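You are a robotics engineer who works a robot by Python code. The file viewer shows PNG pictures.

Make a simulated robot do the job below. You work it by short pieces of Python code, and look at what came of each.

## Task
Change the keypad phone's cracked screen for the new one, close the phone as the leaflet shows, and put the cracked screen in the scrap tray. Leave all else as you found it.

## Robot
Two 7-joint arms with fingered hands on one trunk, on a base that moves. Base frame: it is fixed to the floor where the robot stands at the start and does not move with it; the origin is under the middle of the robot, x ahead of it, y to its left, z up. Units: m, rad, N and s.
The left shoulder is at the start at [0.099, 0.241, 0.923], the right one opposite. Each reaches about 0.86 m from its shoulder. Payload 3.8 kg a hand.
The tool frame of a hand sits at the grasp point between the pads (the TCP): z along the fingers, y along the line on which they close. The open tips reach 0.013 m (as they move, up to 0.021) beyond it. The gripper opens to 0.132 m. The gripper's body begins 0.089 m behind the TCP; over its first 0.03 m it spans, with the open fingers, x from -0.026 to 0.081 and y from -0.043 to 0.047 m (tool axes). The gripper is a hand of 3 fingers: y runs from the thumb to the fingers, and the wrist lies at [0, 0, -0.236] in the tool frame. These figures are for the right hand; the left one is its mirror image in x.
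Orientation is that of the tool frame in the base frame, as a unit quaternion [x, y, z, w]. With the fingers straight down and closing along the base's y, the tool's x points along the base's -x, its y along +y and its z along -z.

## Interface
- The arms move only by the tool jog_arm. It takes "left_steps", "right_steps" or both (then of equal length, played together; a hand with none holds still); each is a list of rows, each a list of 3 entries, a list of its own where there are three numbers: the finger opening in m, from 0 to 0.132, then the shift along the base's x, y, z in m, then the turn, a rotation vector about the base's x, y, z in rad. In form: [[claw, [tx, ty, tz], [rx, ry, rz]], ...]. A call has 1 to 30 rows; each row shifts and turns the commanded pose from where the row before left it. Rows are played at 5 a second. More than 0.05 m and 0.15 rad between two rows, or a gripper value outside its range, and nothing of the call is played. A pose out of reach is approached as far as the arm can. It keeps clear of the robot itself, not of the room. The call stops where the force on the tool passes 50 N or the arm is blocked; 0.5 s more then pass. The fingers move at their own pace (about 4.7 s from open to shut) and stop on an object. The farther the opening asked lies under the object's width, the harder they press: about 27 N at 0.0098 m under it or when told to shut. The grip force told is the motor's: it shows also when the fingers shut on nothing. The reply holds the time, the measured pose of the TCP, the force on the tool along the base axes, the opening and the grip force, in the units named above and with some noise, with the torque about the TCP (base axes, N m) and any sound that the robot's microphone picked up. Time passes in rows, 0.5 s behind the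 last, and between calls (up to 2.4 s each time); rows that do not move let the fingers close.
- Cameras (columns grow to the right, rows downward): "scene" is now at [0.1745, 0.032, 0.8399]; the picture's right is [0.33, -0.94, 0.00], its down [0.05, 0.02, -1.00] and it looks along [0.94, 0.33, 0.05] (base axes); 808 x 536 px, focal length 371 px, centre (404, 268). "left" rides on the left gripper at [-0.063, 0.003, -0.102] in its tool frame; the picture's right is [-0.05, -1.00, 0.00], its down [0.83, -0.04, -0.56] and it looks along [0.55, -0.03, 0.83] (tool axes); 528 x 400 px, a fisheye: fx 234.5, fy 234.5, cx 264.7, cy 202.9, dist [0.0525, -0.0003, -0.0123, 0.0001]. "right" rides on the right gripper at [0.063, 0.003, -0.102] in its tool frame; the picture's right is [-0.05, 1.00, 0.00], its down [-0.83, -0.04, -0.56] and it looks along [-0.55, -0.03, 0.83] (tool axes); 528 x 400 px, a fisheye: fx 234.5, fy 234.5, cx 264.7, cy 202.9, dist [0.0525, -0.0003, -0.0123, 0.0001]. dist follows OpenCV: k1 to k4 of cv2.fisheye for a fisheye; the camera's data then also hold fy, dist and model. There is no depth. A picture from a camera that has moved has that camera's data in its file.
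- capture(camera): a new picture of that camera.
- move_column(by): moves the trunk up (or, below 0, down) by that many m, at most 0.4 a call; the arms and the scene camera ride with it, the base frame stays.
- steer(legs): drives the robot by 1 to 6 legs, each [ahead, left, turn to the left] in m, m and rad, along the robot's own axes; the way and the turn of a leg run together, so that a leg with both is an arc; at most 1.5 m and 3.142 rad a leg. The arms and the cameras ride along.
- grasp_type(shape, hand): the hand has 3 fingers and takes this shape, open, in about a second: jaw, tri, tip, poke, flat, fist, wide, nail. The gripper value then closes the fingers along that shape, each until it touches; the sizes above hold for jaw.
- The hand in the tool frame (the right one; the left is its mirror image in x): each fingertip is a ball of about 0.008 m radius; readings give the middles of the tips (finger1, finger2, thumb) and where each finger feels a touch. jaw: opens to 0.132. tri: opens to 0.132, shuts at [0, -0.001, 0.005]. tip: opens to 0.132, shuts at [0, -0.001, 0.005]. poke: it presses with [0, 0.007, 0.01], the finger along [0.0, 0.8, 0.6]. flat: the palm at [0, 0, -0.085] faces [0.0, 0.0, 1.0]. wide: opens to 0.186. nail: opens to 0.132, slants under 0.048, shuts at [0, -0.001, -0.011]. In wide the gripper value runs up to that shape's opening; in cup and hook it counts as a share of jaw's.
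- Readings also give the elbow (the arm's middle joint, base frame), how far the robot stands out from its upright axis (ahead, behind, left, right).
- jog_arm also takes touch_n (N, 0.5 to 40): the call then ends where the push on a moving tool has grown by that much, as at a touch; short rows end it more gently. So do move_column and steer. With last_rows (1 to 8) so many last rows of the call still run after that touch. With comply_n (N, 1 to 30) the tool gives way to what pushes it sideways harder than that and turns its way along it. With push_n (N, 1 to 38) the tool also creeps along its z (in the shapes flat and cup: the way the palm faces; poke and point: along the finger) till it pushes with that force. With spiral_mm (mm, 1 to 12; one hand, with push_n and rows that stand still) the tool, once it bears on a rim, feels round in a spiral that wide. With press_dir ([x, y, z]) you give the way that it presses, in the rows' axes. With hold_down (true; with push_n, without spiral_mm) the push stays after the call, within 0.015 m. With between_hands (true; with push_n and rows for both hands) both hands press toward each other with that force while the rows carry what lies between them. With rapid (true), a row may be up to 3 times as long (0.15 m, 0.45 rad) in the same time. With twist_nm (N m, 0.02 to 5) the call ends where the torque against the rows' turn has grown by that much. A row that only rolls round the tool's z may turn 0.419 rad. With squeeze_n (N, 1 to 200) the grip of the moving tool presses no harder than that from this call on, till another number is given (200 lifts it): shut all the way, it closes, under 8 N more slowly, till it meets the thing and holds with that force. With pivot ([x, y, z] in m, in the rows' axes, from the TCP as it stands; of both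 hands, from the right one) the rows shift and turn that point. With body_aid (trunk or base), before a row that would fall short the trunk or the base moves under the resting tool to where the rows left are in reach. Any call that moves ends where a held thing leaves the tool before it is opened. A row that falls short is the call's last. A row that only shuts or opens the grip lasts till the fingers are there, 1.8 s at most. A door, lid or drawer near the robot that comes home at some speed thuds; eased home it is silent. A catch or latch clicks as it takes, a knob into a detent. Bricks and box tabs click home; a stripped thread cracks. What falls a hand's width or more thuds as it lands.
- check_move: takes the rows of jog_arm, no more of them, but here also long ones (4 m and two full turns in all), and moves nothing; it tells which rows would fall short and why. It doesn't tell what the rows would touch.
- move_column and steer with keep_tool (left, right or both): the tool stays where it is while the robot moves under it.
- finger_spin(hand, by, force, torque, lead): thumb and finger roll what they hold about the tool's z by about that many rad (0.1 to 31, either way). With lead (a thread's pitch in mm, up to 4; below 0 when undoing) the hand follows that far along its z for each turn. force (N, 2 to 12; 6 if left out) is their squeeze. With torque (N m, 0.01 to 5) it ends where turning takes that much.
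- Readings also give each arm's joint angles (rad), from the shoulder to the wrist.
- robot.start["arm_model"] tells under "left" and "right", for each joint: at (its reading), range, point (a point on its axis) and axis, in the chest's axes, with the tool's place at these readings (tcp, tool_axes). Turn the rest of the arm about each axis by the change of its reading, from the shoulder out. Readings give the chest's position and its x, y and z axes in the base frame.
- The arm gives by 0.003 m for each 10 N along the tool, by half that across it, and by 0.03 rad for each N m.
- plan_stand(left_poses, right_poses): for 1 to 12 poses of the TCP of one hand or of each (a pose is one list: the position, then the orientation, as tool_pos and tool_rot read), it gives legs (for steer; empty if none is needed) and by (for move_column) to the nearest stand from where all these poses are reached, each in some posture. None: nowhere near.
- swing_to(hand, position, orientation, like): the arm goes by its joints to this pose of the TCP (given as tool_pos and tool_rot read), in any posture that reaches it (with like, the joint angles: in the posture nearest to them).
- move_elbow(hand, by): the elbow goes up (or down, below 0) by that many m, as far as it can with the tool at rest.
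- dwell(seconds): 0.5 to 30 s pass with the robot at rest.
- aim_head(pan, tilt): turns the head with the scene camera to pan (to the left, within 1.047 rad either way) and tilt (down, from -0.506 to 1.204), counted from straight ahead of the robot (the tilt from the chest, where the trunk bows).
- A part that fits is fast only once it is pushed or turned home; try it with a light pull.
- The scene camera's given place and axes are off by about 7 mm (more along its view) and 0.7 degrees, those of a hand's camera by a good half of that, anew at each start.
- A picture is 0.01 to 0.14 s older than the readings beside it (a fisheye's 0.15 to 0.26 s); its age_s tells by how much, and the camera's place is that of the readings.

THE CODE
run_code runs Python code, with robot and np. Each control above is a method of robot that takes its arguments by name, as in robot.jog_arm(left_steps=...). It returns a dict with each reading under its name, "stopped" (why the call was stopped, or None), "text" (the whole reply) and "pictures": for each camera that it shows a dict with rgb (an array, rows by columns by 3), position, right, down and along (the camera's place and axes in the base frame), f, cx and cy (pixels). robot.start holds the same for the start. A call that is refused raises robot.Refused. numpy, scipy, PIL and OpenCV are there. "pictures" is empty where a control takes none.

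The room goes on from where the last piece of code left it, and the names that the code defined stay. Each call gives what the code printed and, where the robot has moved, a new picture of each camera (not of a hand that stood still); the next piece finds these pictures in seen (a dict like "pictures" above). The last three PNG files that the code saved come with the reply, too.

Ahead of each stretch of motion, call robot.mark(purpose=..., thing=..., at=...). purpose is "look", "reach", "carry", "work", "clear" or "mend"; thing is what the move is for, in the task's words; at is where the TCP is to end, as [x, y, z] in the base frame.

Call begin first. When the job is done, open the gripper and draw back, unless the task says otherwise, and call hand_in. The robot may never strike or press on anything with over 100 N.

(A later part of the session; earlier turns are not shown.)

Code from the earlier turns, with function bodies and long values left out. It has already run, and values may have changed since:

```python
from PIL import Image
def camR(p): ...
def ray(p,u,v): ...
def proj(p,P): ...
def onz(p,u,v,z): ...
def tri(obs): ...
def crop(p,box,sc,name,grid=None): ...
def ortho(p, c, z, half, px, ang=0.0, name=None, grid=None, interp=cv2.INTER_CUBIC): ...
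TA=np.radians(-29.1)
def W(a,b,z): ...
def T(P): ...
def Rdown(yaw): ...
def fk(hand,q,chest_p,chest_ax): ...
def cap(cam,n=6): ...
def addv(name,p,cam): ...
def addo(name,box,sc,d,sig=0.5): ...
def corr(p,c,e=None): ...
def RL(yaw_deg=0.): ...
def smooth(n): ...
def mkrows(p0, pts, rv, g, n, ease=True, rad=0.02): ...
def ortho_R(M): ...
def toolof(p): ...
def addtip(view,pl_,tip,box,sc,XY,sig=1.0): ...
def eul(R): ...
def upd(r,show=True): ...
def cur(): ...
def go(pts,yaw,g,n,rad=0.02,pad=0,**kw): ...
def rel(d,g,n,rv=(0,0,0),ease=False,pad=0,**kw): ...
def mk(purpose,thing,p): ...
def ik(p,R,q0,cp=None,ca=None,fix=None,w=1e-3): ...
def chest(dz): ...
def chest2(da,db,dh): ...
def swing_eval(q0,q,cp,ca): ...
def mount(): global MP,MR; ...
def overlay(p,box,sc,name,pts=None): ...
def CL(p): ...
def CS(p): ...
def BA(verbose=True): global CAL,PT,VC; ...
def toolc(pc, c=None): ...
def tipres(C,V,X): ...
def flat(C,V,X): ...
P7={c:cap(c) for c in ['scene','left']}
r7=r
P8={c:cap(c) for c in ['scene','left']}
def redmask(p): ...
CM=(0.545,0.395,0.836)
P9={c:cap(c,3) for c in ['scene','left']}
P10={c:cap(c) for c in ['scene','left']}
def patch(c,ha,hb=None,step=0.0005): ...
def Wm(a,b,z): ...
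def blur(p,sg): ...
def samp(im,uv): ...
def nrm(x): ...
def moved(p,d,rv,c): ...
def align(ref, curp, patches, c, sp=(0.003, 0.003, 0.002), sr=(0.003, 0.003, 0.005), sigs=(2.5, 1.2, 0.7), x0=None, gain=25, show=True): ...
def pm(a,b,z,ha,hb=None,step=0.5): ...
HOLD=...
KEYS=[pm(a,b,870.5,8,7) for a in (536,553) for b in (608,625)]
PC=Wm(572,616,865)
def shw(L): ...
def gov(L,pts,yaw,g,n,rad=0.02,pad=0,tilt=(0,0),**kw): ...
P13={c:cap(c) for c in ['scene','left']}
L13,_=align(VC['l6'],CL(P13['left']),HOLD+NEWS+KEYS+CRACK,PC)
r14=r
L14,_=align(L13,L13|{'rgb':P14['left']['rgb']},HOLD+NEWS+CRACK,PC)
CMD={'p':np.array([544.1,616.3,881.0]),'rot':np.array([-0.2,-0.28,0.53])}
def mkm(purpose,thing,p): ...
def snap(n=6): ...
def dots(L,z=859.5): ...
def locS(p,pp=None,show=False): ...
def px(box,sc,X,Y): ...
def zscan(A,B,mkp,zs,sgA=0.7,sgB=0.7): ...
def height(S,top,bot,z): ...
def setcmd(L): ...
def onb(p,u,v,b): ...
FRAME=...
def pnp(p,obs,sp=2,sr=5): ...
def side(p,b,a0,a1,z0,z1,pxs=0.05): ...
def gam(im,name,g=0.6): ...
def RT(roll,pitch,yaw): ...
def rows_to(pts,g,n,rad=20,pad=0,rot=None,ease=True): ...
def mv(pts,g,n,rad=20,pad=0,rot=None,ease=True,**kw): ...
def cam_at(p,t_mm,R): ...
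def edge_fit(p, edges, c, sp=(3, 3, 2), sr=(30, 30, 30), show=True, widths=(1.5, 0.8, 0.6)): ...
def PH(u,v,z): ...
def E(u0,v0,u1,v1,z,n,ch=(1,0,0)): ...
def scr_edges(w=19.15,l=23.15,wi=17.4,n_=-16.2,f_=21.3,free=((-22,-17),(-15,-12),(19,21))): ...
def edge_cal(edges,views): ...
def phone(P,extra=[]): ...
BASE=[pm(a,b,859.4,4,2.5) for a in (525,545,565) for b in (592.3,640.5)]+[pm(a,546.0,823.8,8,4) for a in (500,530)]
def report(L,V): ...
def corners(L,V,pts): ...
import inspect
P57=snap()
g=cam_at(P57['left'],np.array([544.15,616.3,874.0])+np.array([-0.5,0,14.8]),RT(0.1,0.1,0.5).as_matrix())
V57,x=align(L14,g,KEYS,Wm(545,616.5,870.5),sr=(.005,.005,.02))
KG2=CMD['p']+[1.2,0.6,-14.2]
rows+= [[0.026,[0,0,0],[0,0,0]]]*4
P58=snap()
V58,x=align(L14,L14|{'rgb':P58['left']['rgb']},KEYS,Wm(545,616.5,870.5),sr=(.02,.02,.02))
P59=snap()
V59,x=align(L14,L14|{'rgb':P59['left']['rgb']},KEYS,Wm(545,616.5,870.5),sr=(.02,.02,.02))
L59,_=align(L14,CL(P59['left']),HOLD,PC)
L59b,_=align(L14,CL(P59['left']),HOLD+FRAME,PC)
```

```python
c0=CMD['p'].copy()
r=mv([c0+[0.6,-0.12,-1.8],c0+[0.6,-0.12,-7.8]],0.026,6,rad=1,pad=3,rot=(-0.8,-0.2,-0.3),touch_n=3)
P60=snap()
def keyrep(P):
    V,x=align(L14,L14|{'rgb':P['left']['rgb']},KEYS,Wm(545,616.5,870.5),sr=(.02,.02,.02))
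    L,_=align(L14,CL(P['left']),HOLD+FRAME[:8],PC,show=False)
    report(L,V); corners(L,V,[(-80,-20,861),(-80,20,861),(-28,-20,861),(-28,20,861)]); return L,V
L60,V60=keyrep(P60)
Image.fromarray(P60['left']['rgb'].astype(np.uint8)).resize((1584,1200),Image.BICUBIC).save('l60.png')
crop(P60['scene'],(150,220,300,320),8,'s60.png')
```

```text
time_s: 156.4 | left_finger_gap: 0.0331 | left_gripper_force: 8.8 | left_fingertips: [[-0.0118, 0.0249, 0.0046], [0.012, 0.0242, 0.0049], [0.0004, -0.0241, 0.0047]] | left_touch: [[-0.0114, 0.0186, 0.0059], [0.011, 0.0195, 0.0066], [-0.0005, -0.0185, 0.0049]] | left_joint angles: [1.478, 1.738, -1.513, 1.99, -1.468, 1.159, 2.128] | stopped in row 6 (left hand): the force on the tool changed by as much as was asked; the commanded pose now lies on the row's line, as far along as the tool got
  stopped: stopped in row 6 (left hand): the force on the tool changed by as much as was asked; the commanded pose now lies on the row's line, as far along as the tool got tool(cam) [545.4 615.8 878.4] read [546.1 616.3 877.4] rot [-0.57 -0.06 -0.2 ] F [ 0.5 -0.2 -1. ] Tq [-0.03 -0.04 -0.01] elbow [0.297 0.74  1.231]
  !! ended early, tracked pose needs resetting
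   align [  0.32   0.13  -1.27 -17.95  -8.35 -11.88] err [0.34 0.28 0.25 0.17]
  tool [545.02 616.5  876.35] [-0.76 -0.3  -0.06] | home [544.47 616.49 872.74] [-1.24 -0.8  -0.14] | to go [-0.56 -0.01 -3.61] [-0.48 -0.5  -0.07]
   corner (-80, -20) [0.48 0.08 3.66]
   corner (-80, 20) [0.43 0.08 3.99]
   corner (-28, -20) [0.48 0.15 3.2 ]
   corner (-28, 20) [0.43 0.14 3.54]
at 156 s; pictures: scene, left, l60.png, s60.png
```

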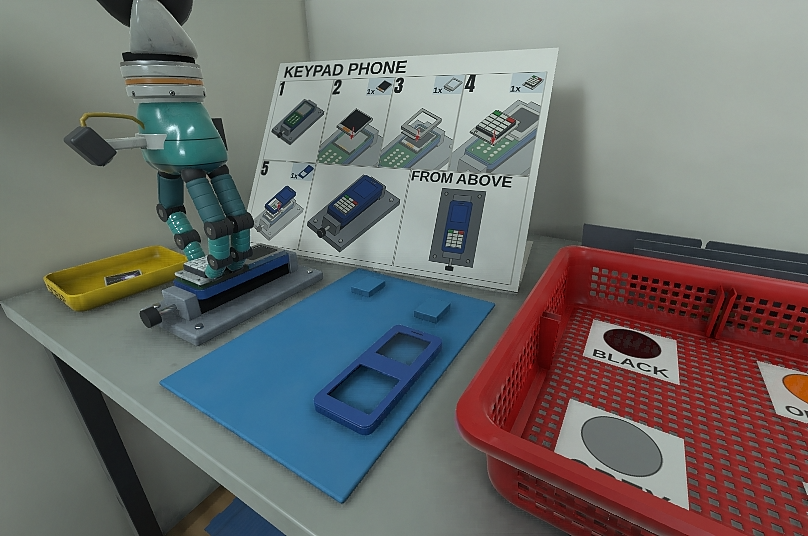

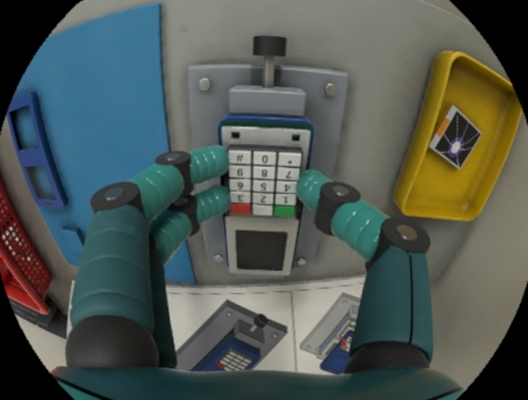

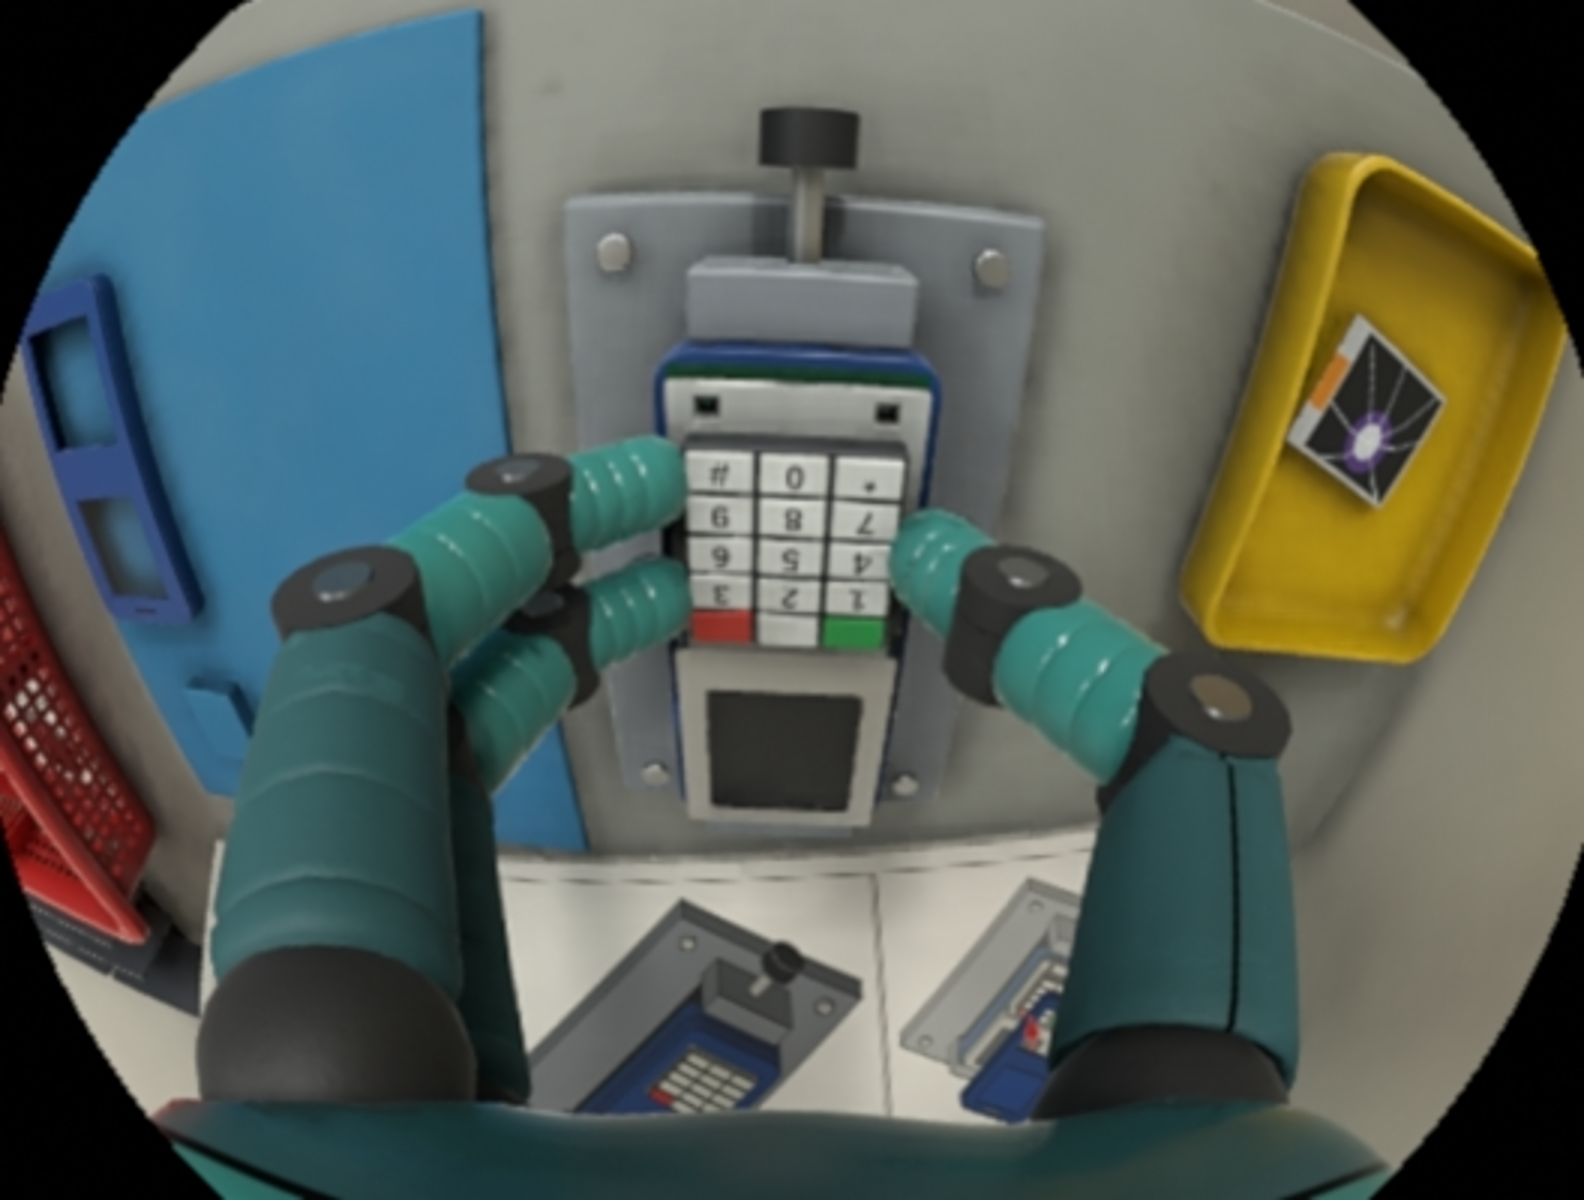

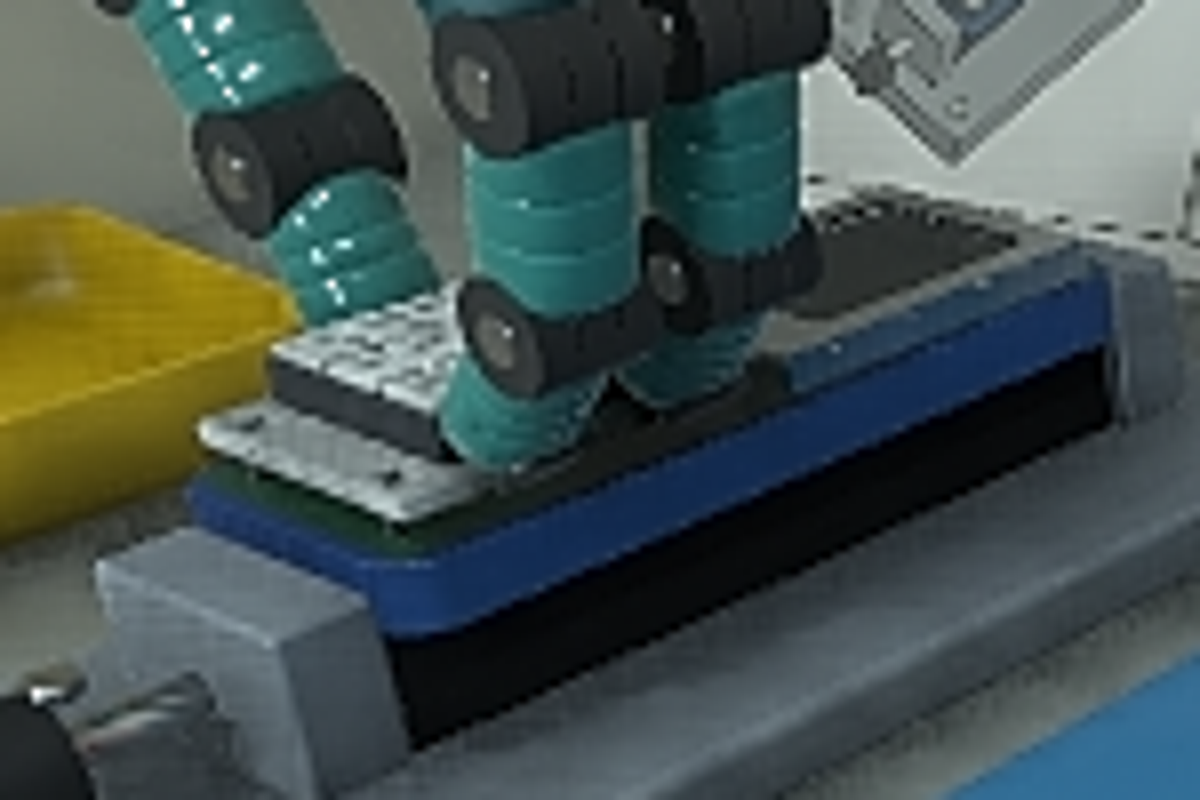

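```python
CMD['p']=c0+[0.6,-0.12,-4.9]; c1=CMD['p'].copy()
rows=[[0.026,Wm(-0.55,-0.05,0).tolist(),[0,0,0]],[0.026,Wm(0,0,-0.4).tolist(),[0,0,0]]]+[[0.026,Wm(0,0,-1.0).tolist(),[0,0,0]]]*3+[[0.026,[0,0,0],[0,0,0]]]*3
r=upd(robot.jog_arm(left_steps=rows)); CMD['p']=c1+[-0.55,-0.05,-3.4]
P61=snap()
L61,V61=keyrep(P61)
Image.fromarray(P61['left']['rgb'].astype(np.uint8)).resize((1584,1200),Image.BICUBIC).save('l61.png')
crop(P61['scene'],(150,220,300,320),8,'s61.png')
```

```text
time_s: 158.1 | left_mean force: [0.08, 0.19, -0.28] | left_finger_gap: 0.0331 | left_gripper_force: 8.8 | left_fingertips: [[-0.0118, 0.0249, 0.0046], [0.012, 0.0242, 0.0049], [0.0004, -0.0241, 0.0047]] | left_touch: [[-0.0121, 0.0193, 0.0058], [0.0111, 0.0187, 0.0071], [0.0001, -0.0195, 0.0043]] | left_joint angles: [1.473, 1.735, -1.515, 1.991, -1.475, 1.152, 2.133]
  stopped: None tool(cam) [545.7 616.5 875.2] read [546.2 617.2 875.7] rot [-0.52 -0.08 -0.11] F [ 0.2  0.6 -0.2] Tq [ 0.01  0.03 -0.02] elbow [0.298 0.739 1.229]
   align [  0.31   0.14  -1.33 -17.01  -4.61 -12.52] err [0.34 0.28 0.27 0.18]
  tool [544.41 616.14 873.73] [-0.74 -0.32 -0.04] | home [544.48 616.5  872.68] [-1.19 -0.58 -0.18] | to go [ 0.07  0.36 -1.05] [-0.44 -0.26 -0.14]
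   corner (-80, -20) [-0.08 -0.33  1.01]
   corner (-80, 20) [-0.17 -0.33  1.32]
   corner (-28, -20) [-0.08 -0.2   0.77]
   corner (-28, 20) [-0.17 -0.21  1.08]
at 158 s; pictures: scene, left, l61.png, s61.png
```

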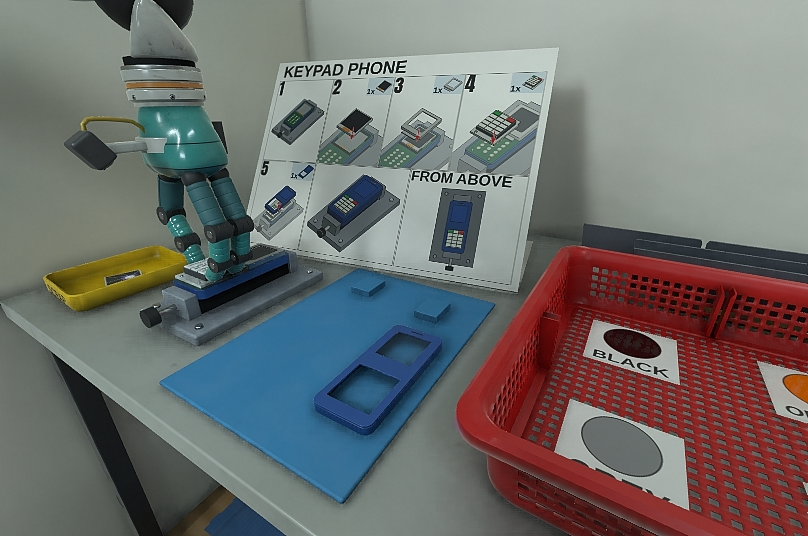

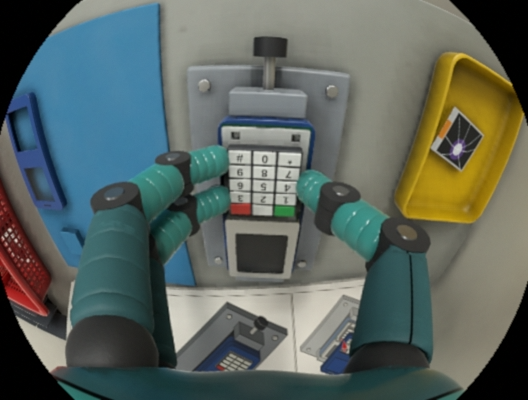

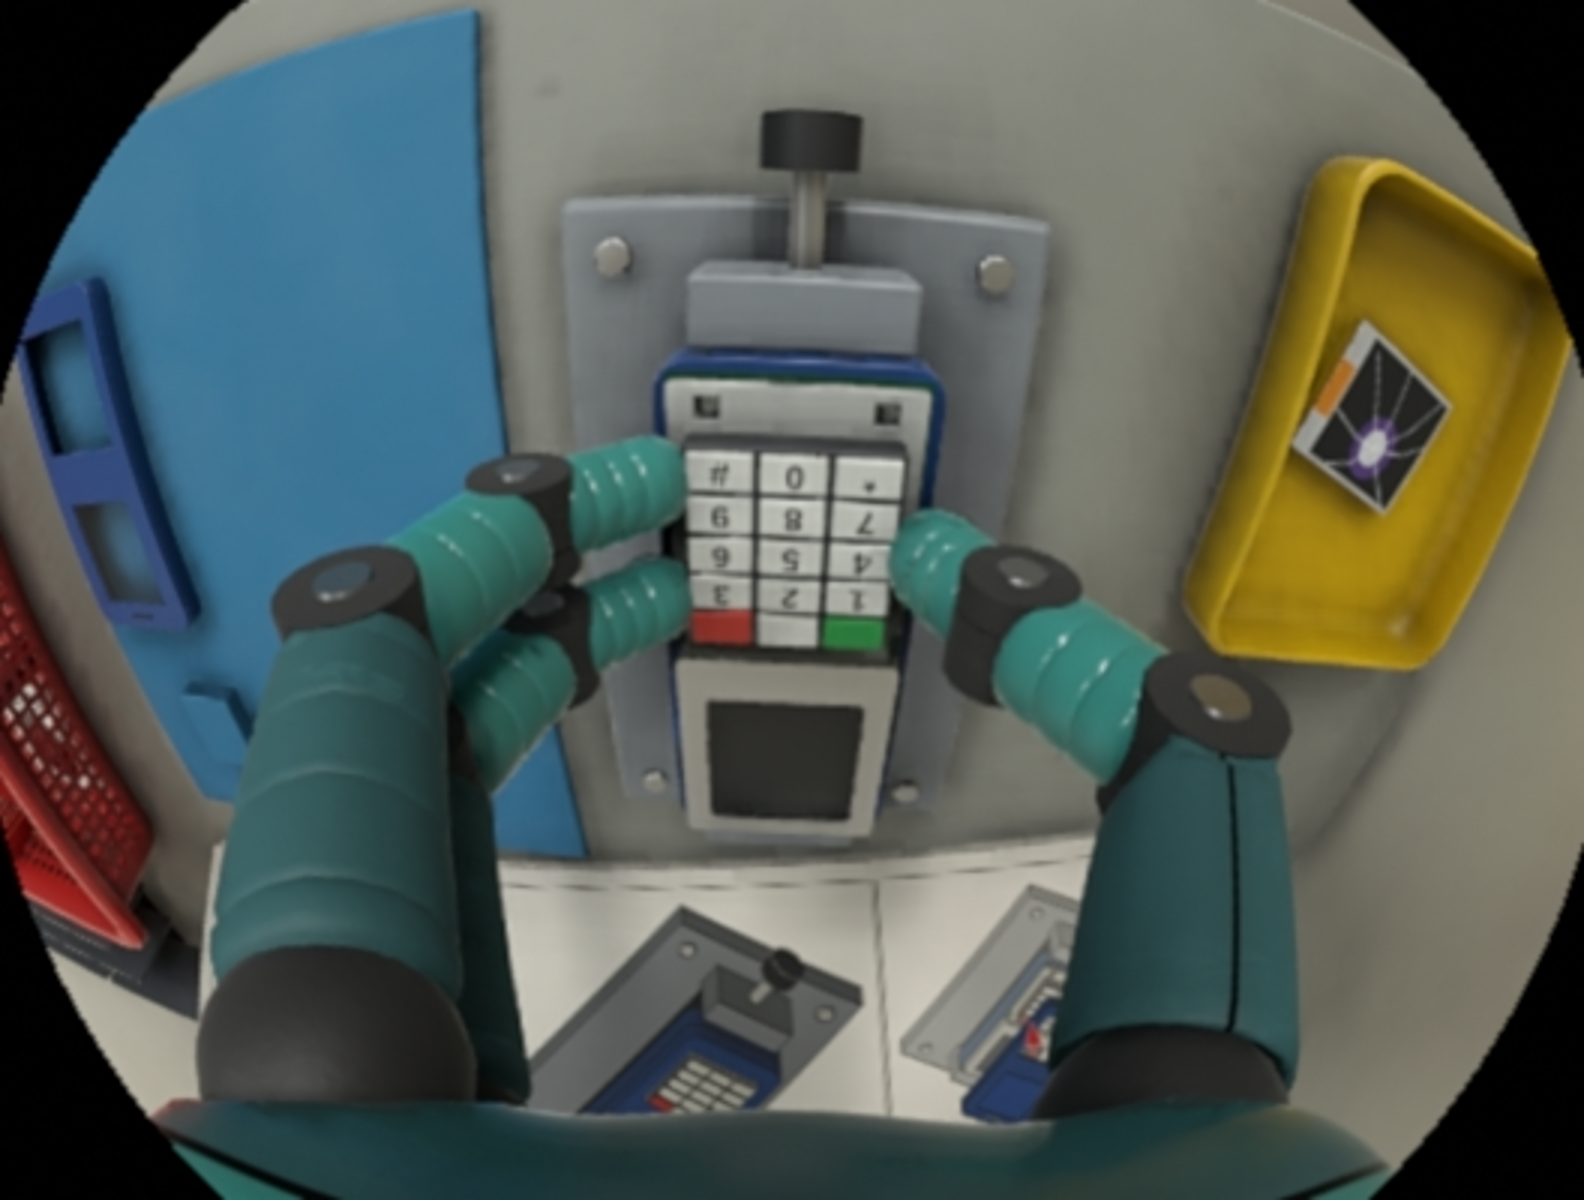

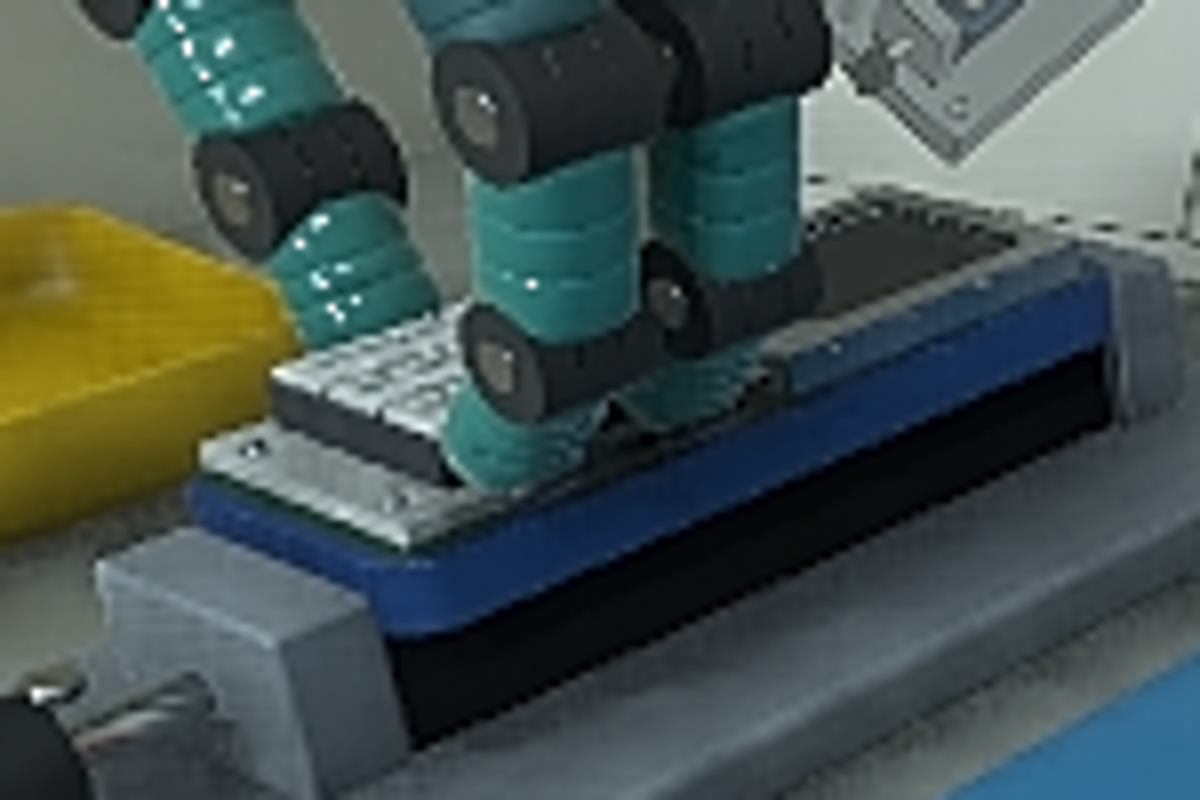

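```python
c2=CMD['p'].copy()
mkm('work','keypad',c2+[0.05,0.35,-3.6])
r=mv([c2+[0.05,0.35,-1.0],c2+[0.05,0.35,-3.6]],0.026,4,rad=0.5,pad=3)
P62=snap()
L62,V62=keyrep(P62)
crop(P62['scene'],(150,220,300,320),8,'s62.png')
crop(P13['scene'],(150,220,300,320),8,'s13.png')
```

```text
time_s: 159.6 | left_mean force: [-0.6, 0.87, 6.92] | left_finger_gap: 0.0333 | left_gripper_force: 8.9 | left_fingertips: [[-0.0122, 0.0234, 0.0047], [0.012, 0.0242, 0.0049], [0.0004, -0.0241, 0.0047]] | left_touch: [[-0.0117, 0.0195, 0.007], [0.0104, 0.0201, 0.0091], [0.0, -0.0186, 0.0047]] | left_joint angles: [1.468, 1.733, -1.515, 1.99, -1.475, 1.145, 2.131]
  stopped: None tool(cam) [546.4 616.1 874. ] read [545.5 614.8 874.4] rot [-0.83 -0.16 -0.1 ] F [-1.5  0.9  6.4] Tq [-0.15 -0.02  0.01] elbow [0.299 0.742 1.227]
   align [  0.36  -0.19  -1.64  -9.52   1.63 -12.98] err [0.42 0.29 0.23 0.18]
  tool [544.59 615.79 872.12] [-1.01 -0.48 -0.12] | home [544.55 616.14 872.38] [-0.75 -0.23 -0.2 ] | to go [-0.05  0.35  0.27] [ 0.26  0.25 -0.08]
   corner (-80, -20) [ 0.12 -0.44 -0.29]
   corner (-80, 20) [ 0.07 -0.44 -0.47]
   corner (-28, -20) [ 0.12 -0.36 -0.07]
   corner (-28, 20) [ 0.07 -0.37 -0.25]
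at 160 s; pictures: scene, s62.png, s13.png
```

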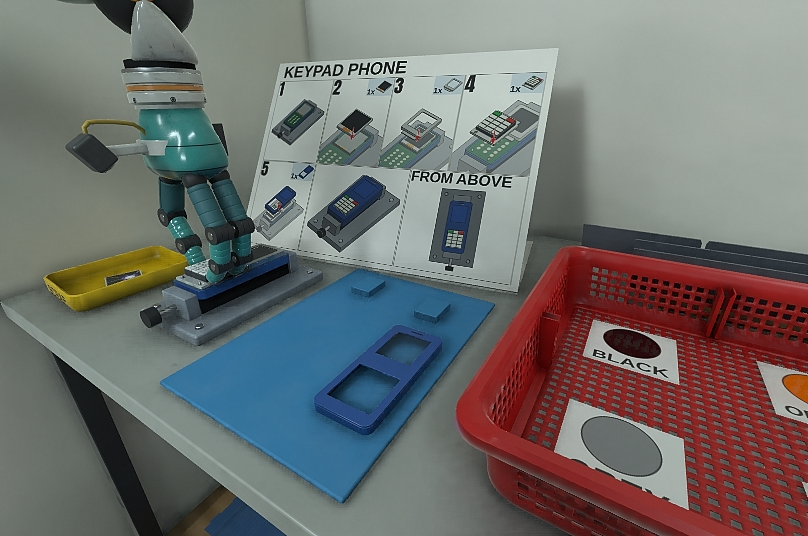

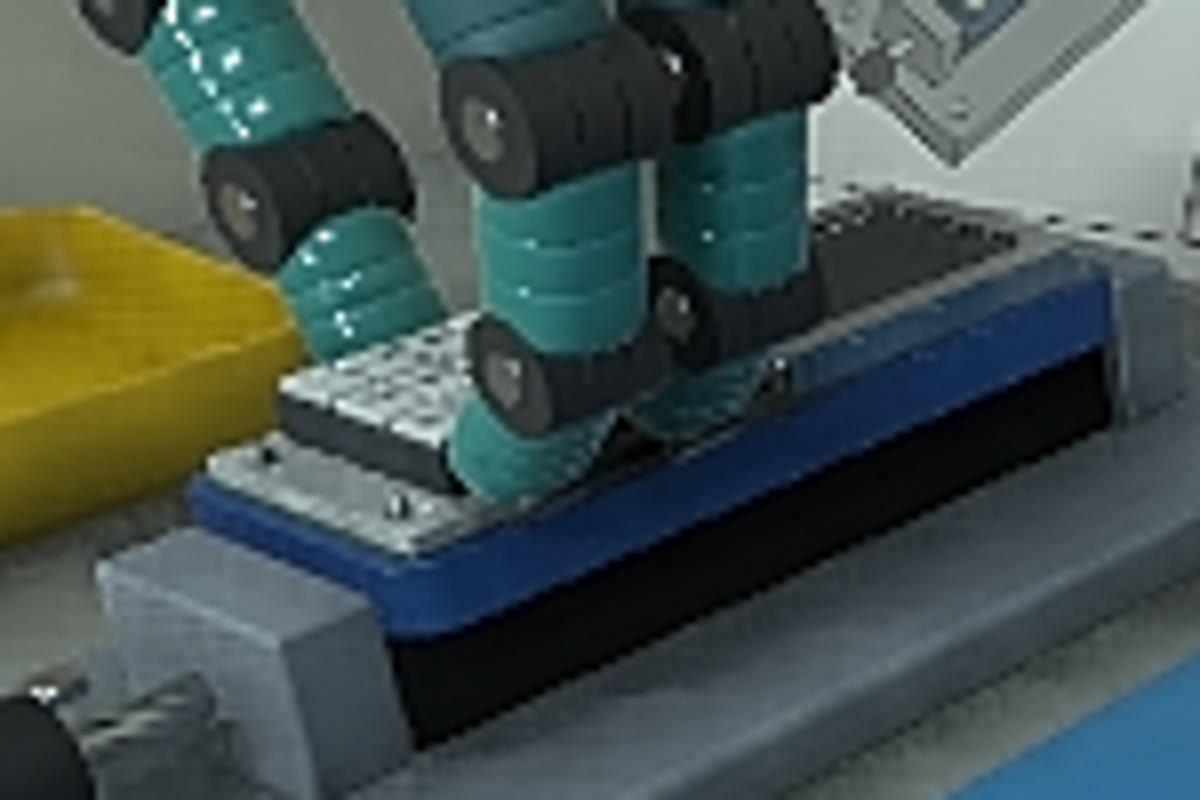

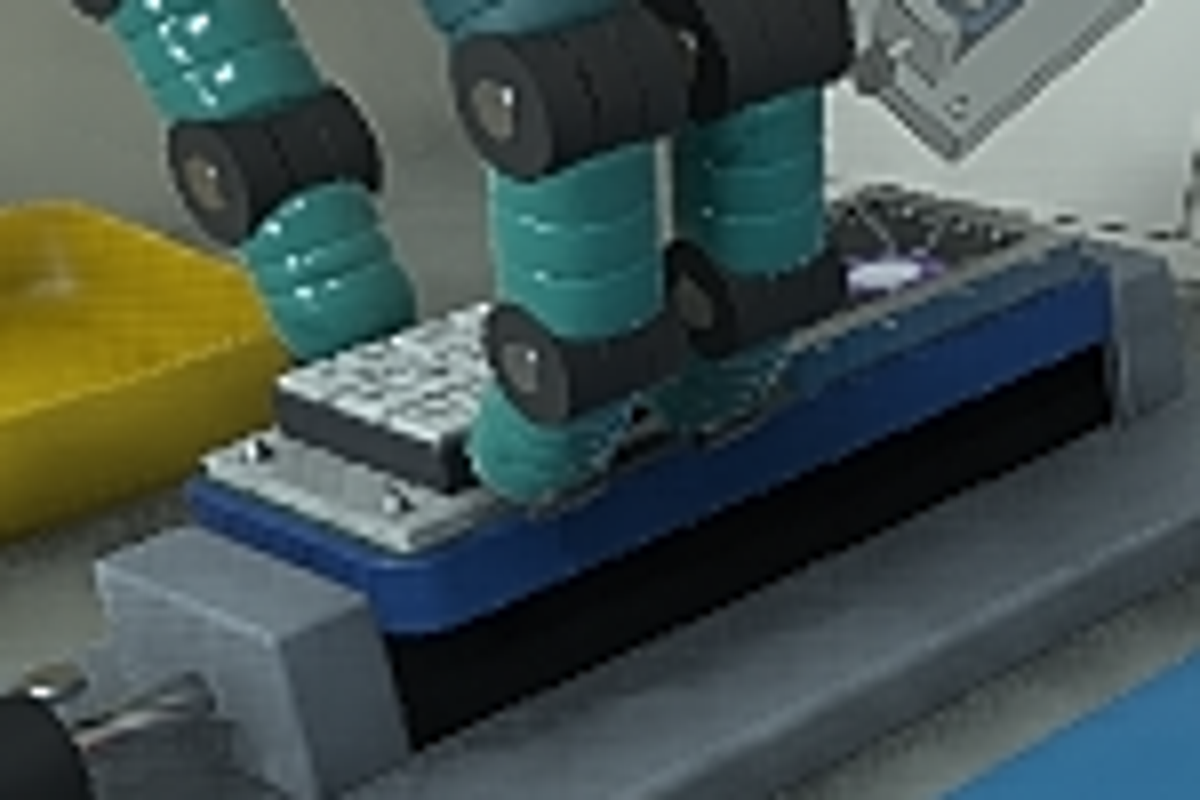

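```python
mkm('clear','keypad',(545,604,900))
rows=[[0.026,Wm(-0.05,0.3,2.0).tolist(),[0,0,0]]]+[[0.026,[0,0,0],[0,0,0]]]+[[0.050,[0,0,0],[0,0,0]]]*3
CMD['p']=CMD['p']+[-0.05,0.3,2.0]; c3=CMD['p'].copy()
rr,R1=rows_to([c3+[0,0,18],(545,604,900)],0.062,6,rad=10,pad=2,rot=(0.1,0.1,0.5))
r=upd(robot.jog_arm(left_steps=rows+rr)); CMD['p']=np.array([545,604,900.]); CMD['R']=R1
P63=snap()
L63,_=align(L14,CL(P63['left']),HOLD+FRAME[:8],PC)
V63,x=align(L13,L63,KEYS,Wm(545,616.5,870.5),sr=(.02,.02,.02))
report(L63,V63); corners(L63,V63,[(-80,-20,861),(-80,20,861),(-28,-20,861),(-28,20,861)])
Image.fromarray(P63['left']['rgb'].astype(np.uint8)).resize((1584,1200),Image.BICUBIC).save('l63.png')
crop(P63['scene'],(150,220,300,320),8,'s63.png')
crop(P63['scene'],(300,310,470,450),7,'s63c.png',10)
```

```text
time_s: 163.1 | left_mean force: [0.08, 0.01, 0.5] | left_finger_gap: 0.0612 | left_gripper_force: 0.1 | left_fingertips: [[-0.0115, 0.0382, 0.0054], [0.012, 0.0393, 0.0051], [-0.0002, -0.0397, 0.0044]] | left_joint angles: [1.513, 1.738, -1.471, 2.021, -1.457, 1.236, 2.183]
  stopped: None tool(cam) [546.1 604.2 901.9] read [545.8 604.5 901.8] rot [0.21 0.28 0.36] F [-0.3 -0.5 -0.7] Tq [-0.01 -0.    0.  ] elbow [0.298 0.739 1.236]
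   align [-1.04  0.28 -2.7  -0.03 -7.17  1.07] err [0.25 0.35 0.32 0.23 0.23 0.27 0.24 0.24 0.11 0.16 0.18 0.13 0.19 0.12
 0.26 0.09]
   align [ 0.25 -0.04  0.23  4.48  7.84 -1.14] err [0.29 0.29 0.21 0.23]
  tool [544.85 604.46 899.02] [ 0.21 -0.13  0.42] | home [545.31 604.29 899.2 ] [0.47 0.32 0.35] | to go [ 0.46 -0.17  0.18] [ 0.26  0.45 -0.07]
   corner (-80, -20) [-0.15 -0.04 -0.34]
   corner (-80, 20) [-0.19 -0.04 -0.53]
   corner (-28, -20) [-0.15  0.02  0.06]
   corner (-28, 20) [-0.19  0.02 -0.12]
at 163 s; pictures: scene, left, l63.png, s63.png, s63c.png
```

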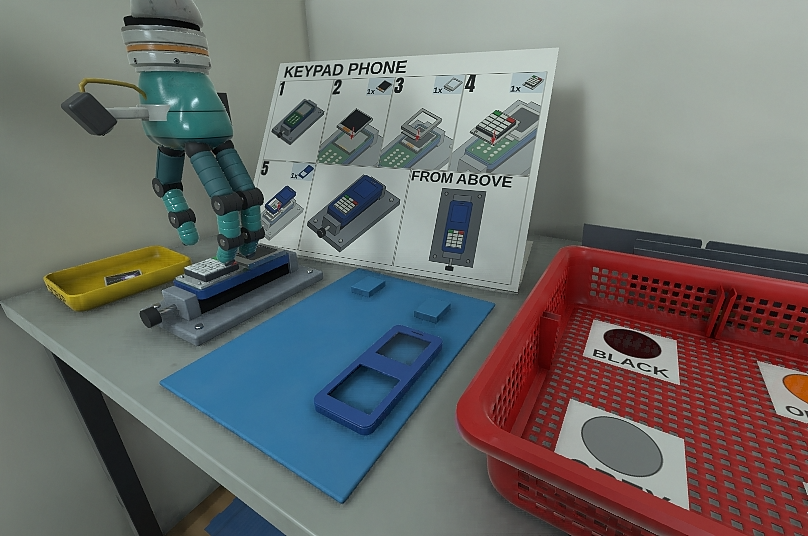

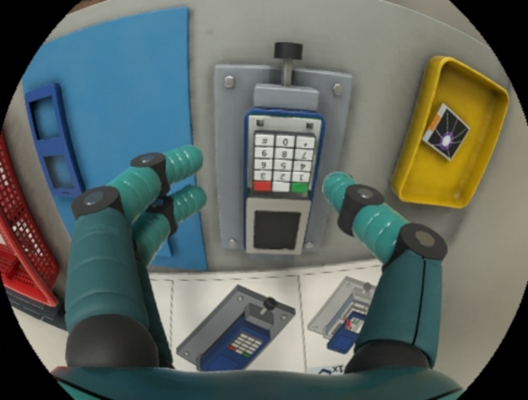

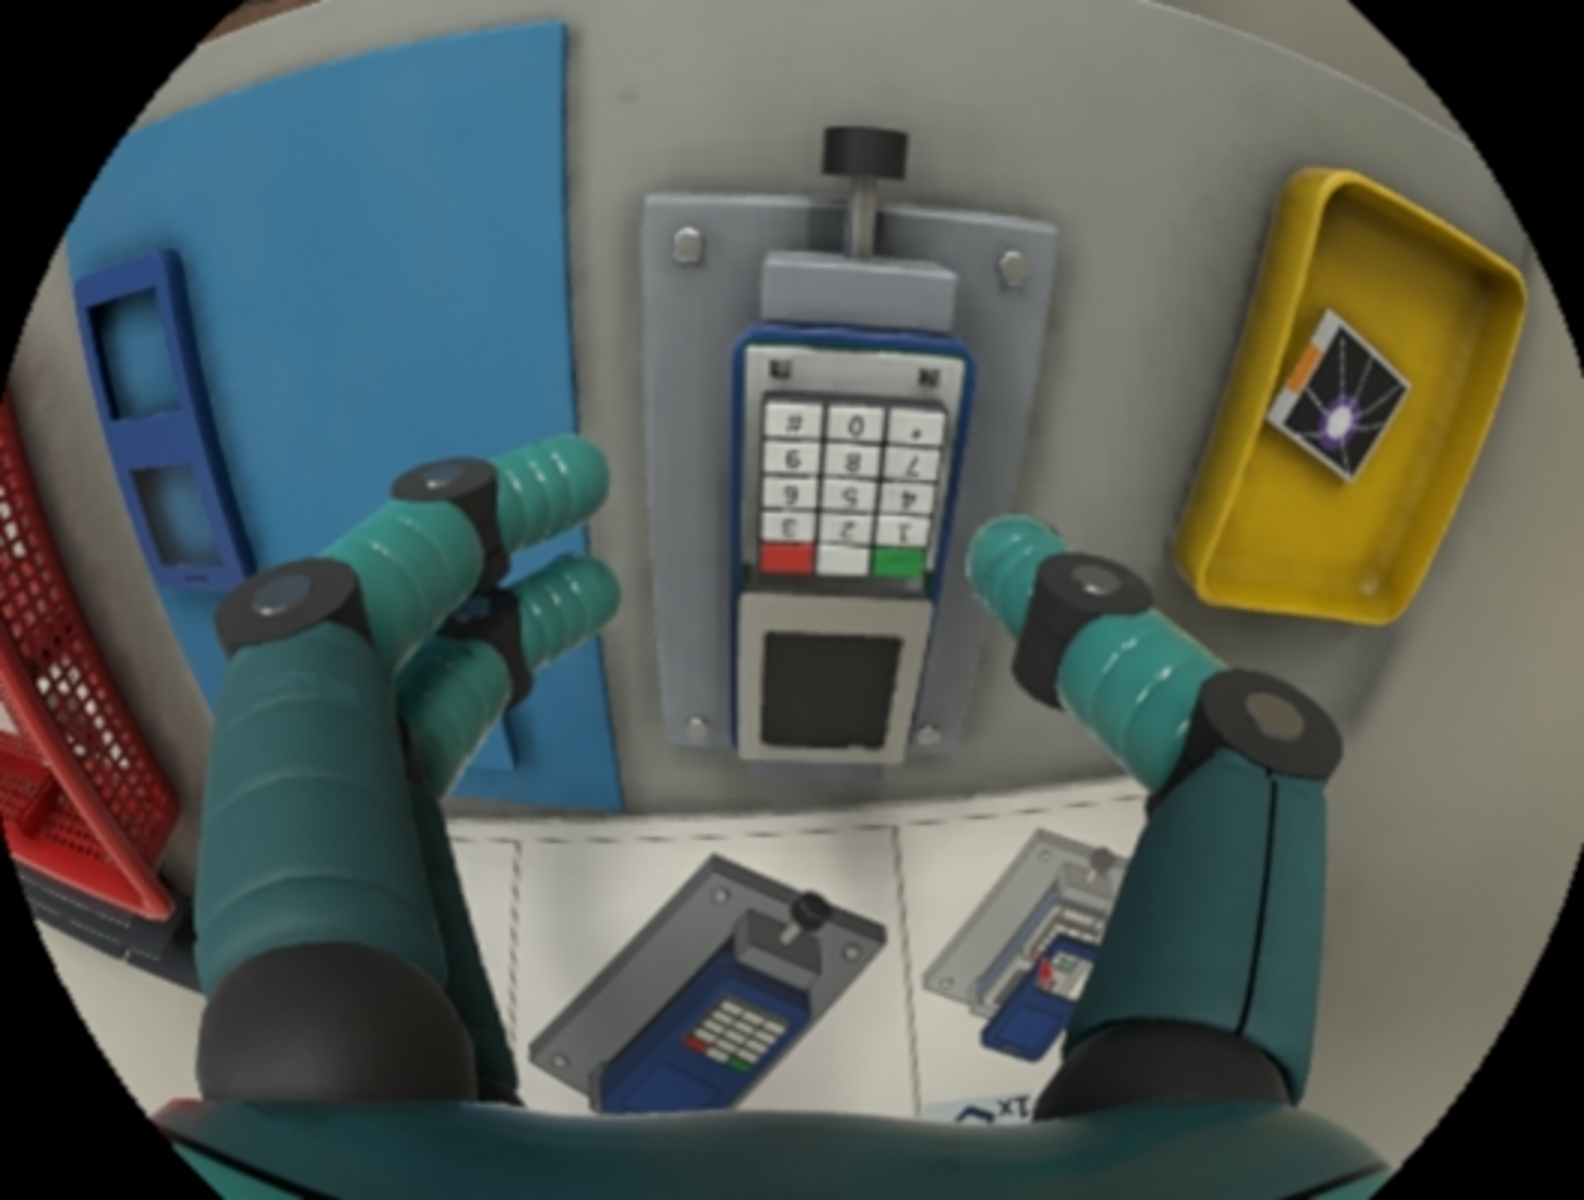

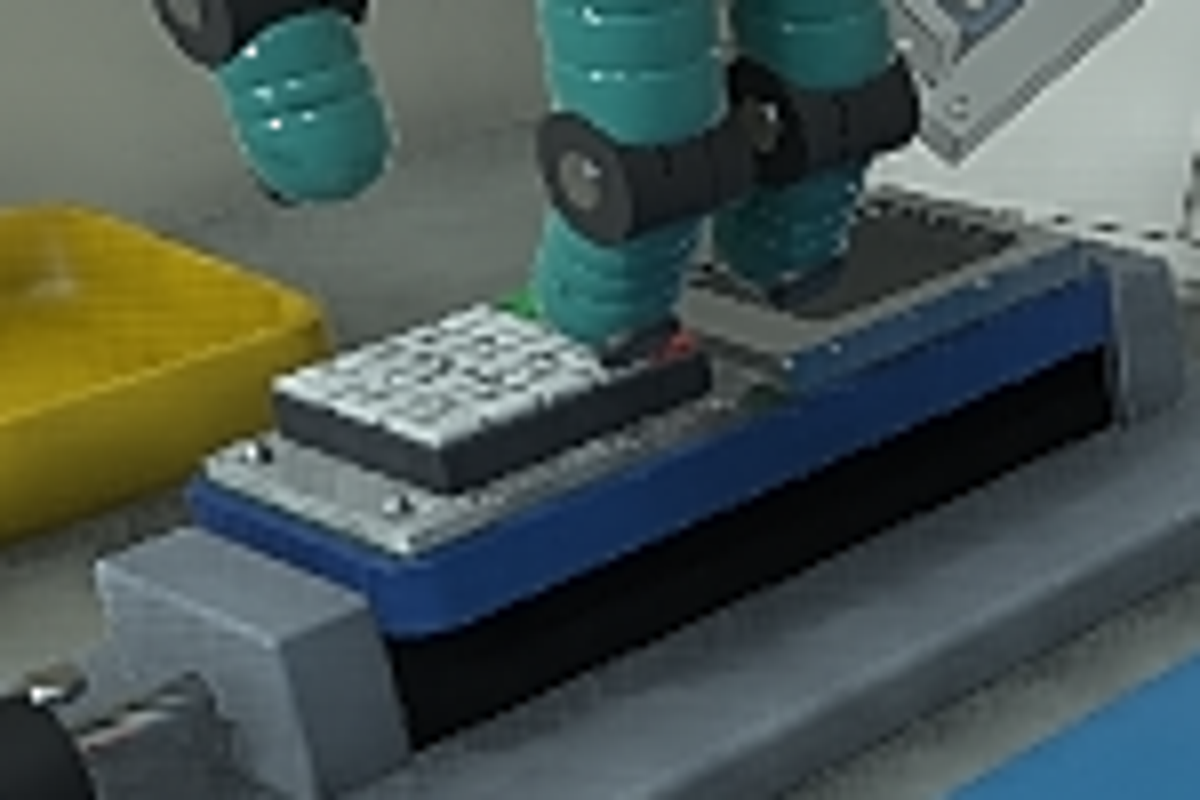

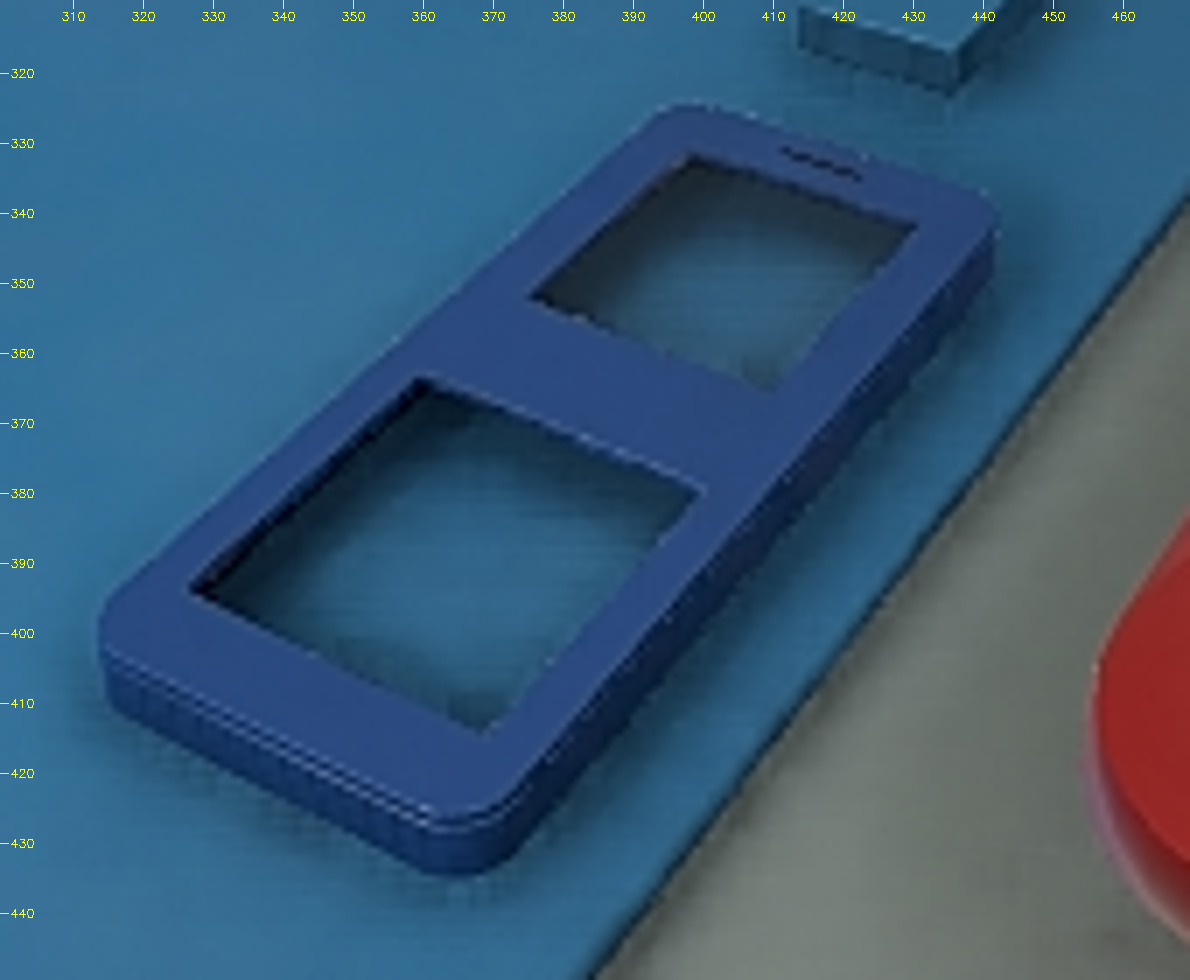

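```python
print(VC.keys(), CM)
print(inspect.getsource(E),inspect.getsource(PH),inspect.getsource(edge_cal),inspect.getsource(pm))
L6,_=align(L14,VC['l6'],HOLD,PC); shw(VC['l6']); shw(L6)
L7,_=align(L14,CL(P7['left']),HOLD,PC); shw(L7)
print(r7['text'][:700])
ims=[gam(ortho(p,Wm(572.5,616.5,0),0.8678,0.066,0.00012,TA,None,0.01)) if False else ortho(p,Wm(572.5,616.5,0),0.8678,0.066,0.00012,TA,None,0.01) for p in (L6,L7)]
im=np.concatenate([i[:,250:850] for i in ims],1); Image.fromarray((255*(im/255.)**0.6).astype(np.uint8)).save('o6.png')
Image.fromarray(np.concatenate([np.concatenate([P7['left']['rgb'],P8['left']['rgb']],1),np.concatenate([P9['left']['rgb'],P10['left']['rgb']],1)],0)).resize((1584,1200),Image.BICUBIC).save('old.png')
```

```text
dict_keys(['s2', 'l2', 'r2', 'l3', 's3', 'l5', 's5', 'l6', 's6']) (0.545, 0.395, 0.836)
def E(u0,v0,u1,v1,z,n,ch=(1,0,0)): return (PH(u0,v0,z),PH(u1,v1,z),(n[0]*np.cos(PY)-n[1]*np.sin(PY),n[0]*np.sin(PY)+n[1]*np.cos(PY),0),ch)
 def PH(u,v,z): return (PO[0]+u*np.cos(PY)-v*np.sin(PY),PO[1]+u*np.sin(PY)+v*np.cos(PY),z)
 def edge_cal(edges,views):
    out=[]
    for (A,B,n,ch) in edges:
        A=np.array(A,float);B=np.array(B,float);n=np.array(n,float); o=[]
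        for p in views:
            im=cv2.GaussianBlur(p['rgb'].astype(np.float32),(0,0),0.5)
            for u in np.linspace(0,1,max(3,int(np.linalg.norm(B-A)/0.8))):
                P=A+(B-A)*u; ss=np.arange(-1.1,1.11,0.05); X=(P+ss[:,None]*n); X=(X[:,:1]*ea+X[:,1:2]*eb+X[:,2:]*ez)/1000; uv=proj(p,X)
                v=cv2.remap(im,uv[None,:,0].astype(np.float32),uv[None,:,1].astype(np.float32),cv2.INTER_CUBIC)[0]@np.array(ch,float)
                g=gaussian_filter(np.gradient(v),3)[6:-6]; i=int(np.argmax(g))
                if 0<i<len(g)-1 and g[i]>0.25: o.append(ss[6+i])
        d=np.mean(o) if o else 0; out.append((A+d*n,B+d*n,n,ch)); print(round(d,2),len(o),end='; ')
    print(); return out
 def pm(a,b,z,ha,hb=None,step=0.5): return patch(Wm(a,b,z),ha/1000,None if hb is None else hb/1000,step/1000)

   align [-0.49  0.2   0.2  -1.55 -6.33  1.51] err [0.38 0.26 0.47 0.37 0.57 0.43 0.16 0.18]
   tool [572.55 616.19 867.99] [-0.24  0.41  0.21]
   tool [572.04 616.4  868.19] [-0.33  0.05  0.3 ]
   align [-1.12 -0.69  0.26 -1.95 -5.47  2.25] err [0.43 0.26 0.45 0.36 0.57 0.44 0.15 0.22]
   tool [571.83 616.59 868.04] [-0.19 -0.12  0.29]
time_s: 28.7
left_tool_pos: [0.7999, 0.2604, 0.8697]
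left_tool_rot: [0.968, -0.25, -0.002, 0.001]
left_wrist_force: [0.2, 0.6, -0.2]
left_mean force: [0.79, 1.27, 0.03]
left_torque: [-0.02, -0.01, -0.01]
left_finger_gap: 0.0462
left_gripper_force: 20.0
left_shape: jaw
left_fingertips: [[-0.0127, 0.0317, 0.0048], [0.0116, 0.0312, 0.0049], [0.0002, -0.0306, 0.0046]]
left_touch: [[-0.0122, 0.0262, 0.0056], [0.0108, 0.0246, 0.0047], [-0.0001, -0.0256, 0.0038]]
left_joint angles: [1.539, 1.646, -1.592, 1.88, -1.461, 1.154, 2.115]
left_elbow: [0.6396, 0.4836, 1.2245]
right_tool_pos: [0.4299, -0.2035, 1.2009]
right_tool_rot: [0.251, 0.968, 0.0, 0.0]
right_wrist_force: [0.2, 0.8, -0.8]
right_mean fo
at 163 s; pictures: o6.png, old.png
```

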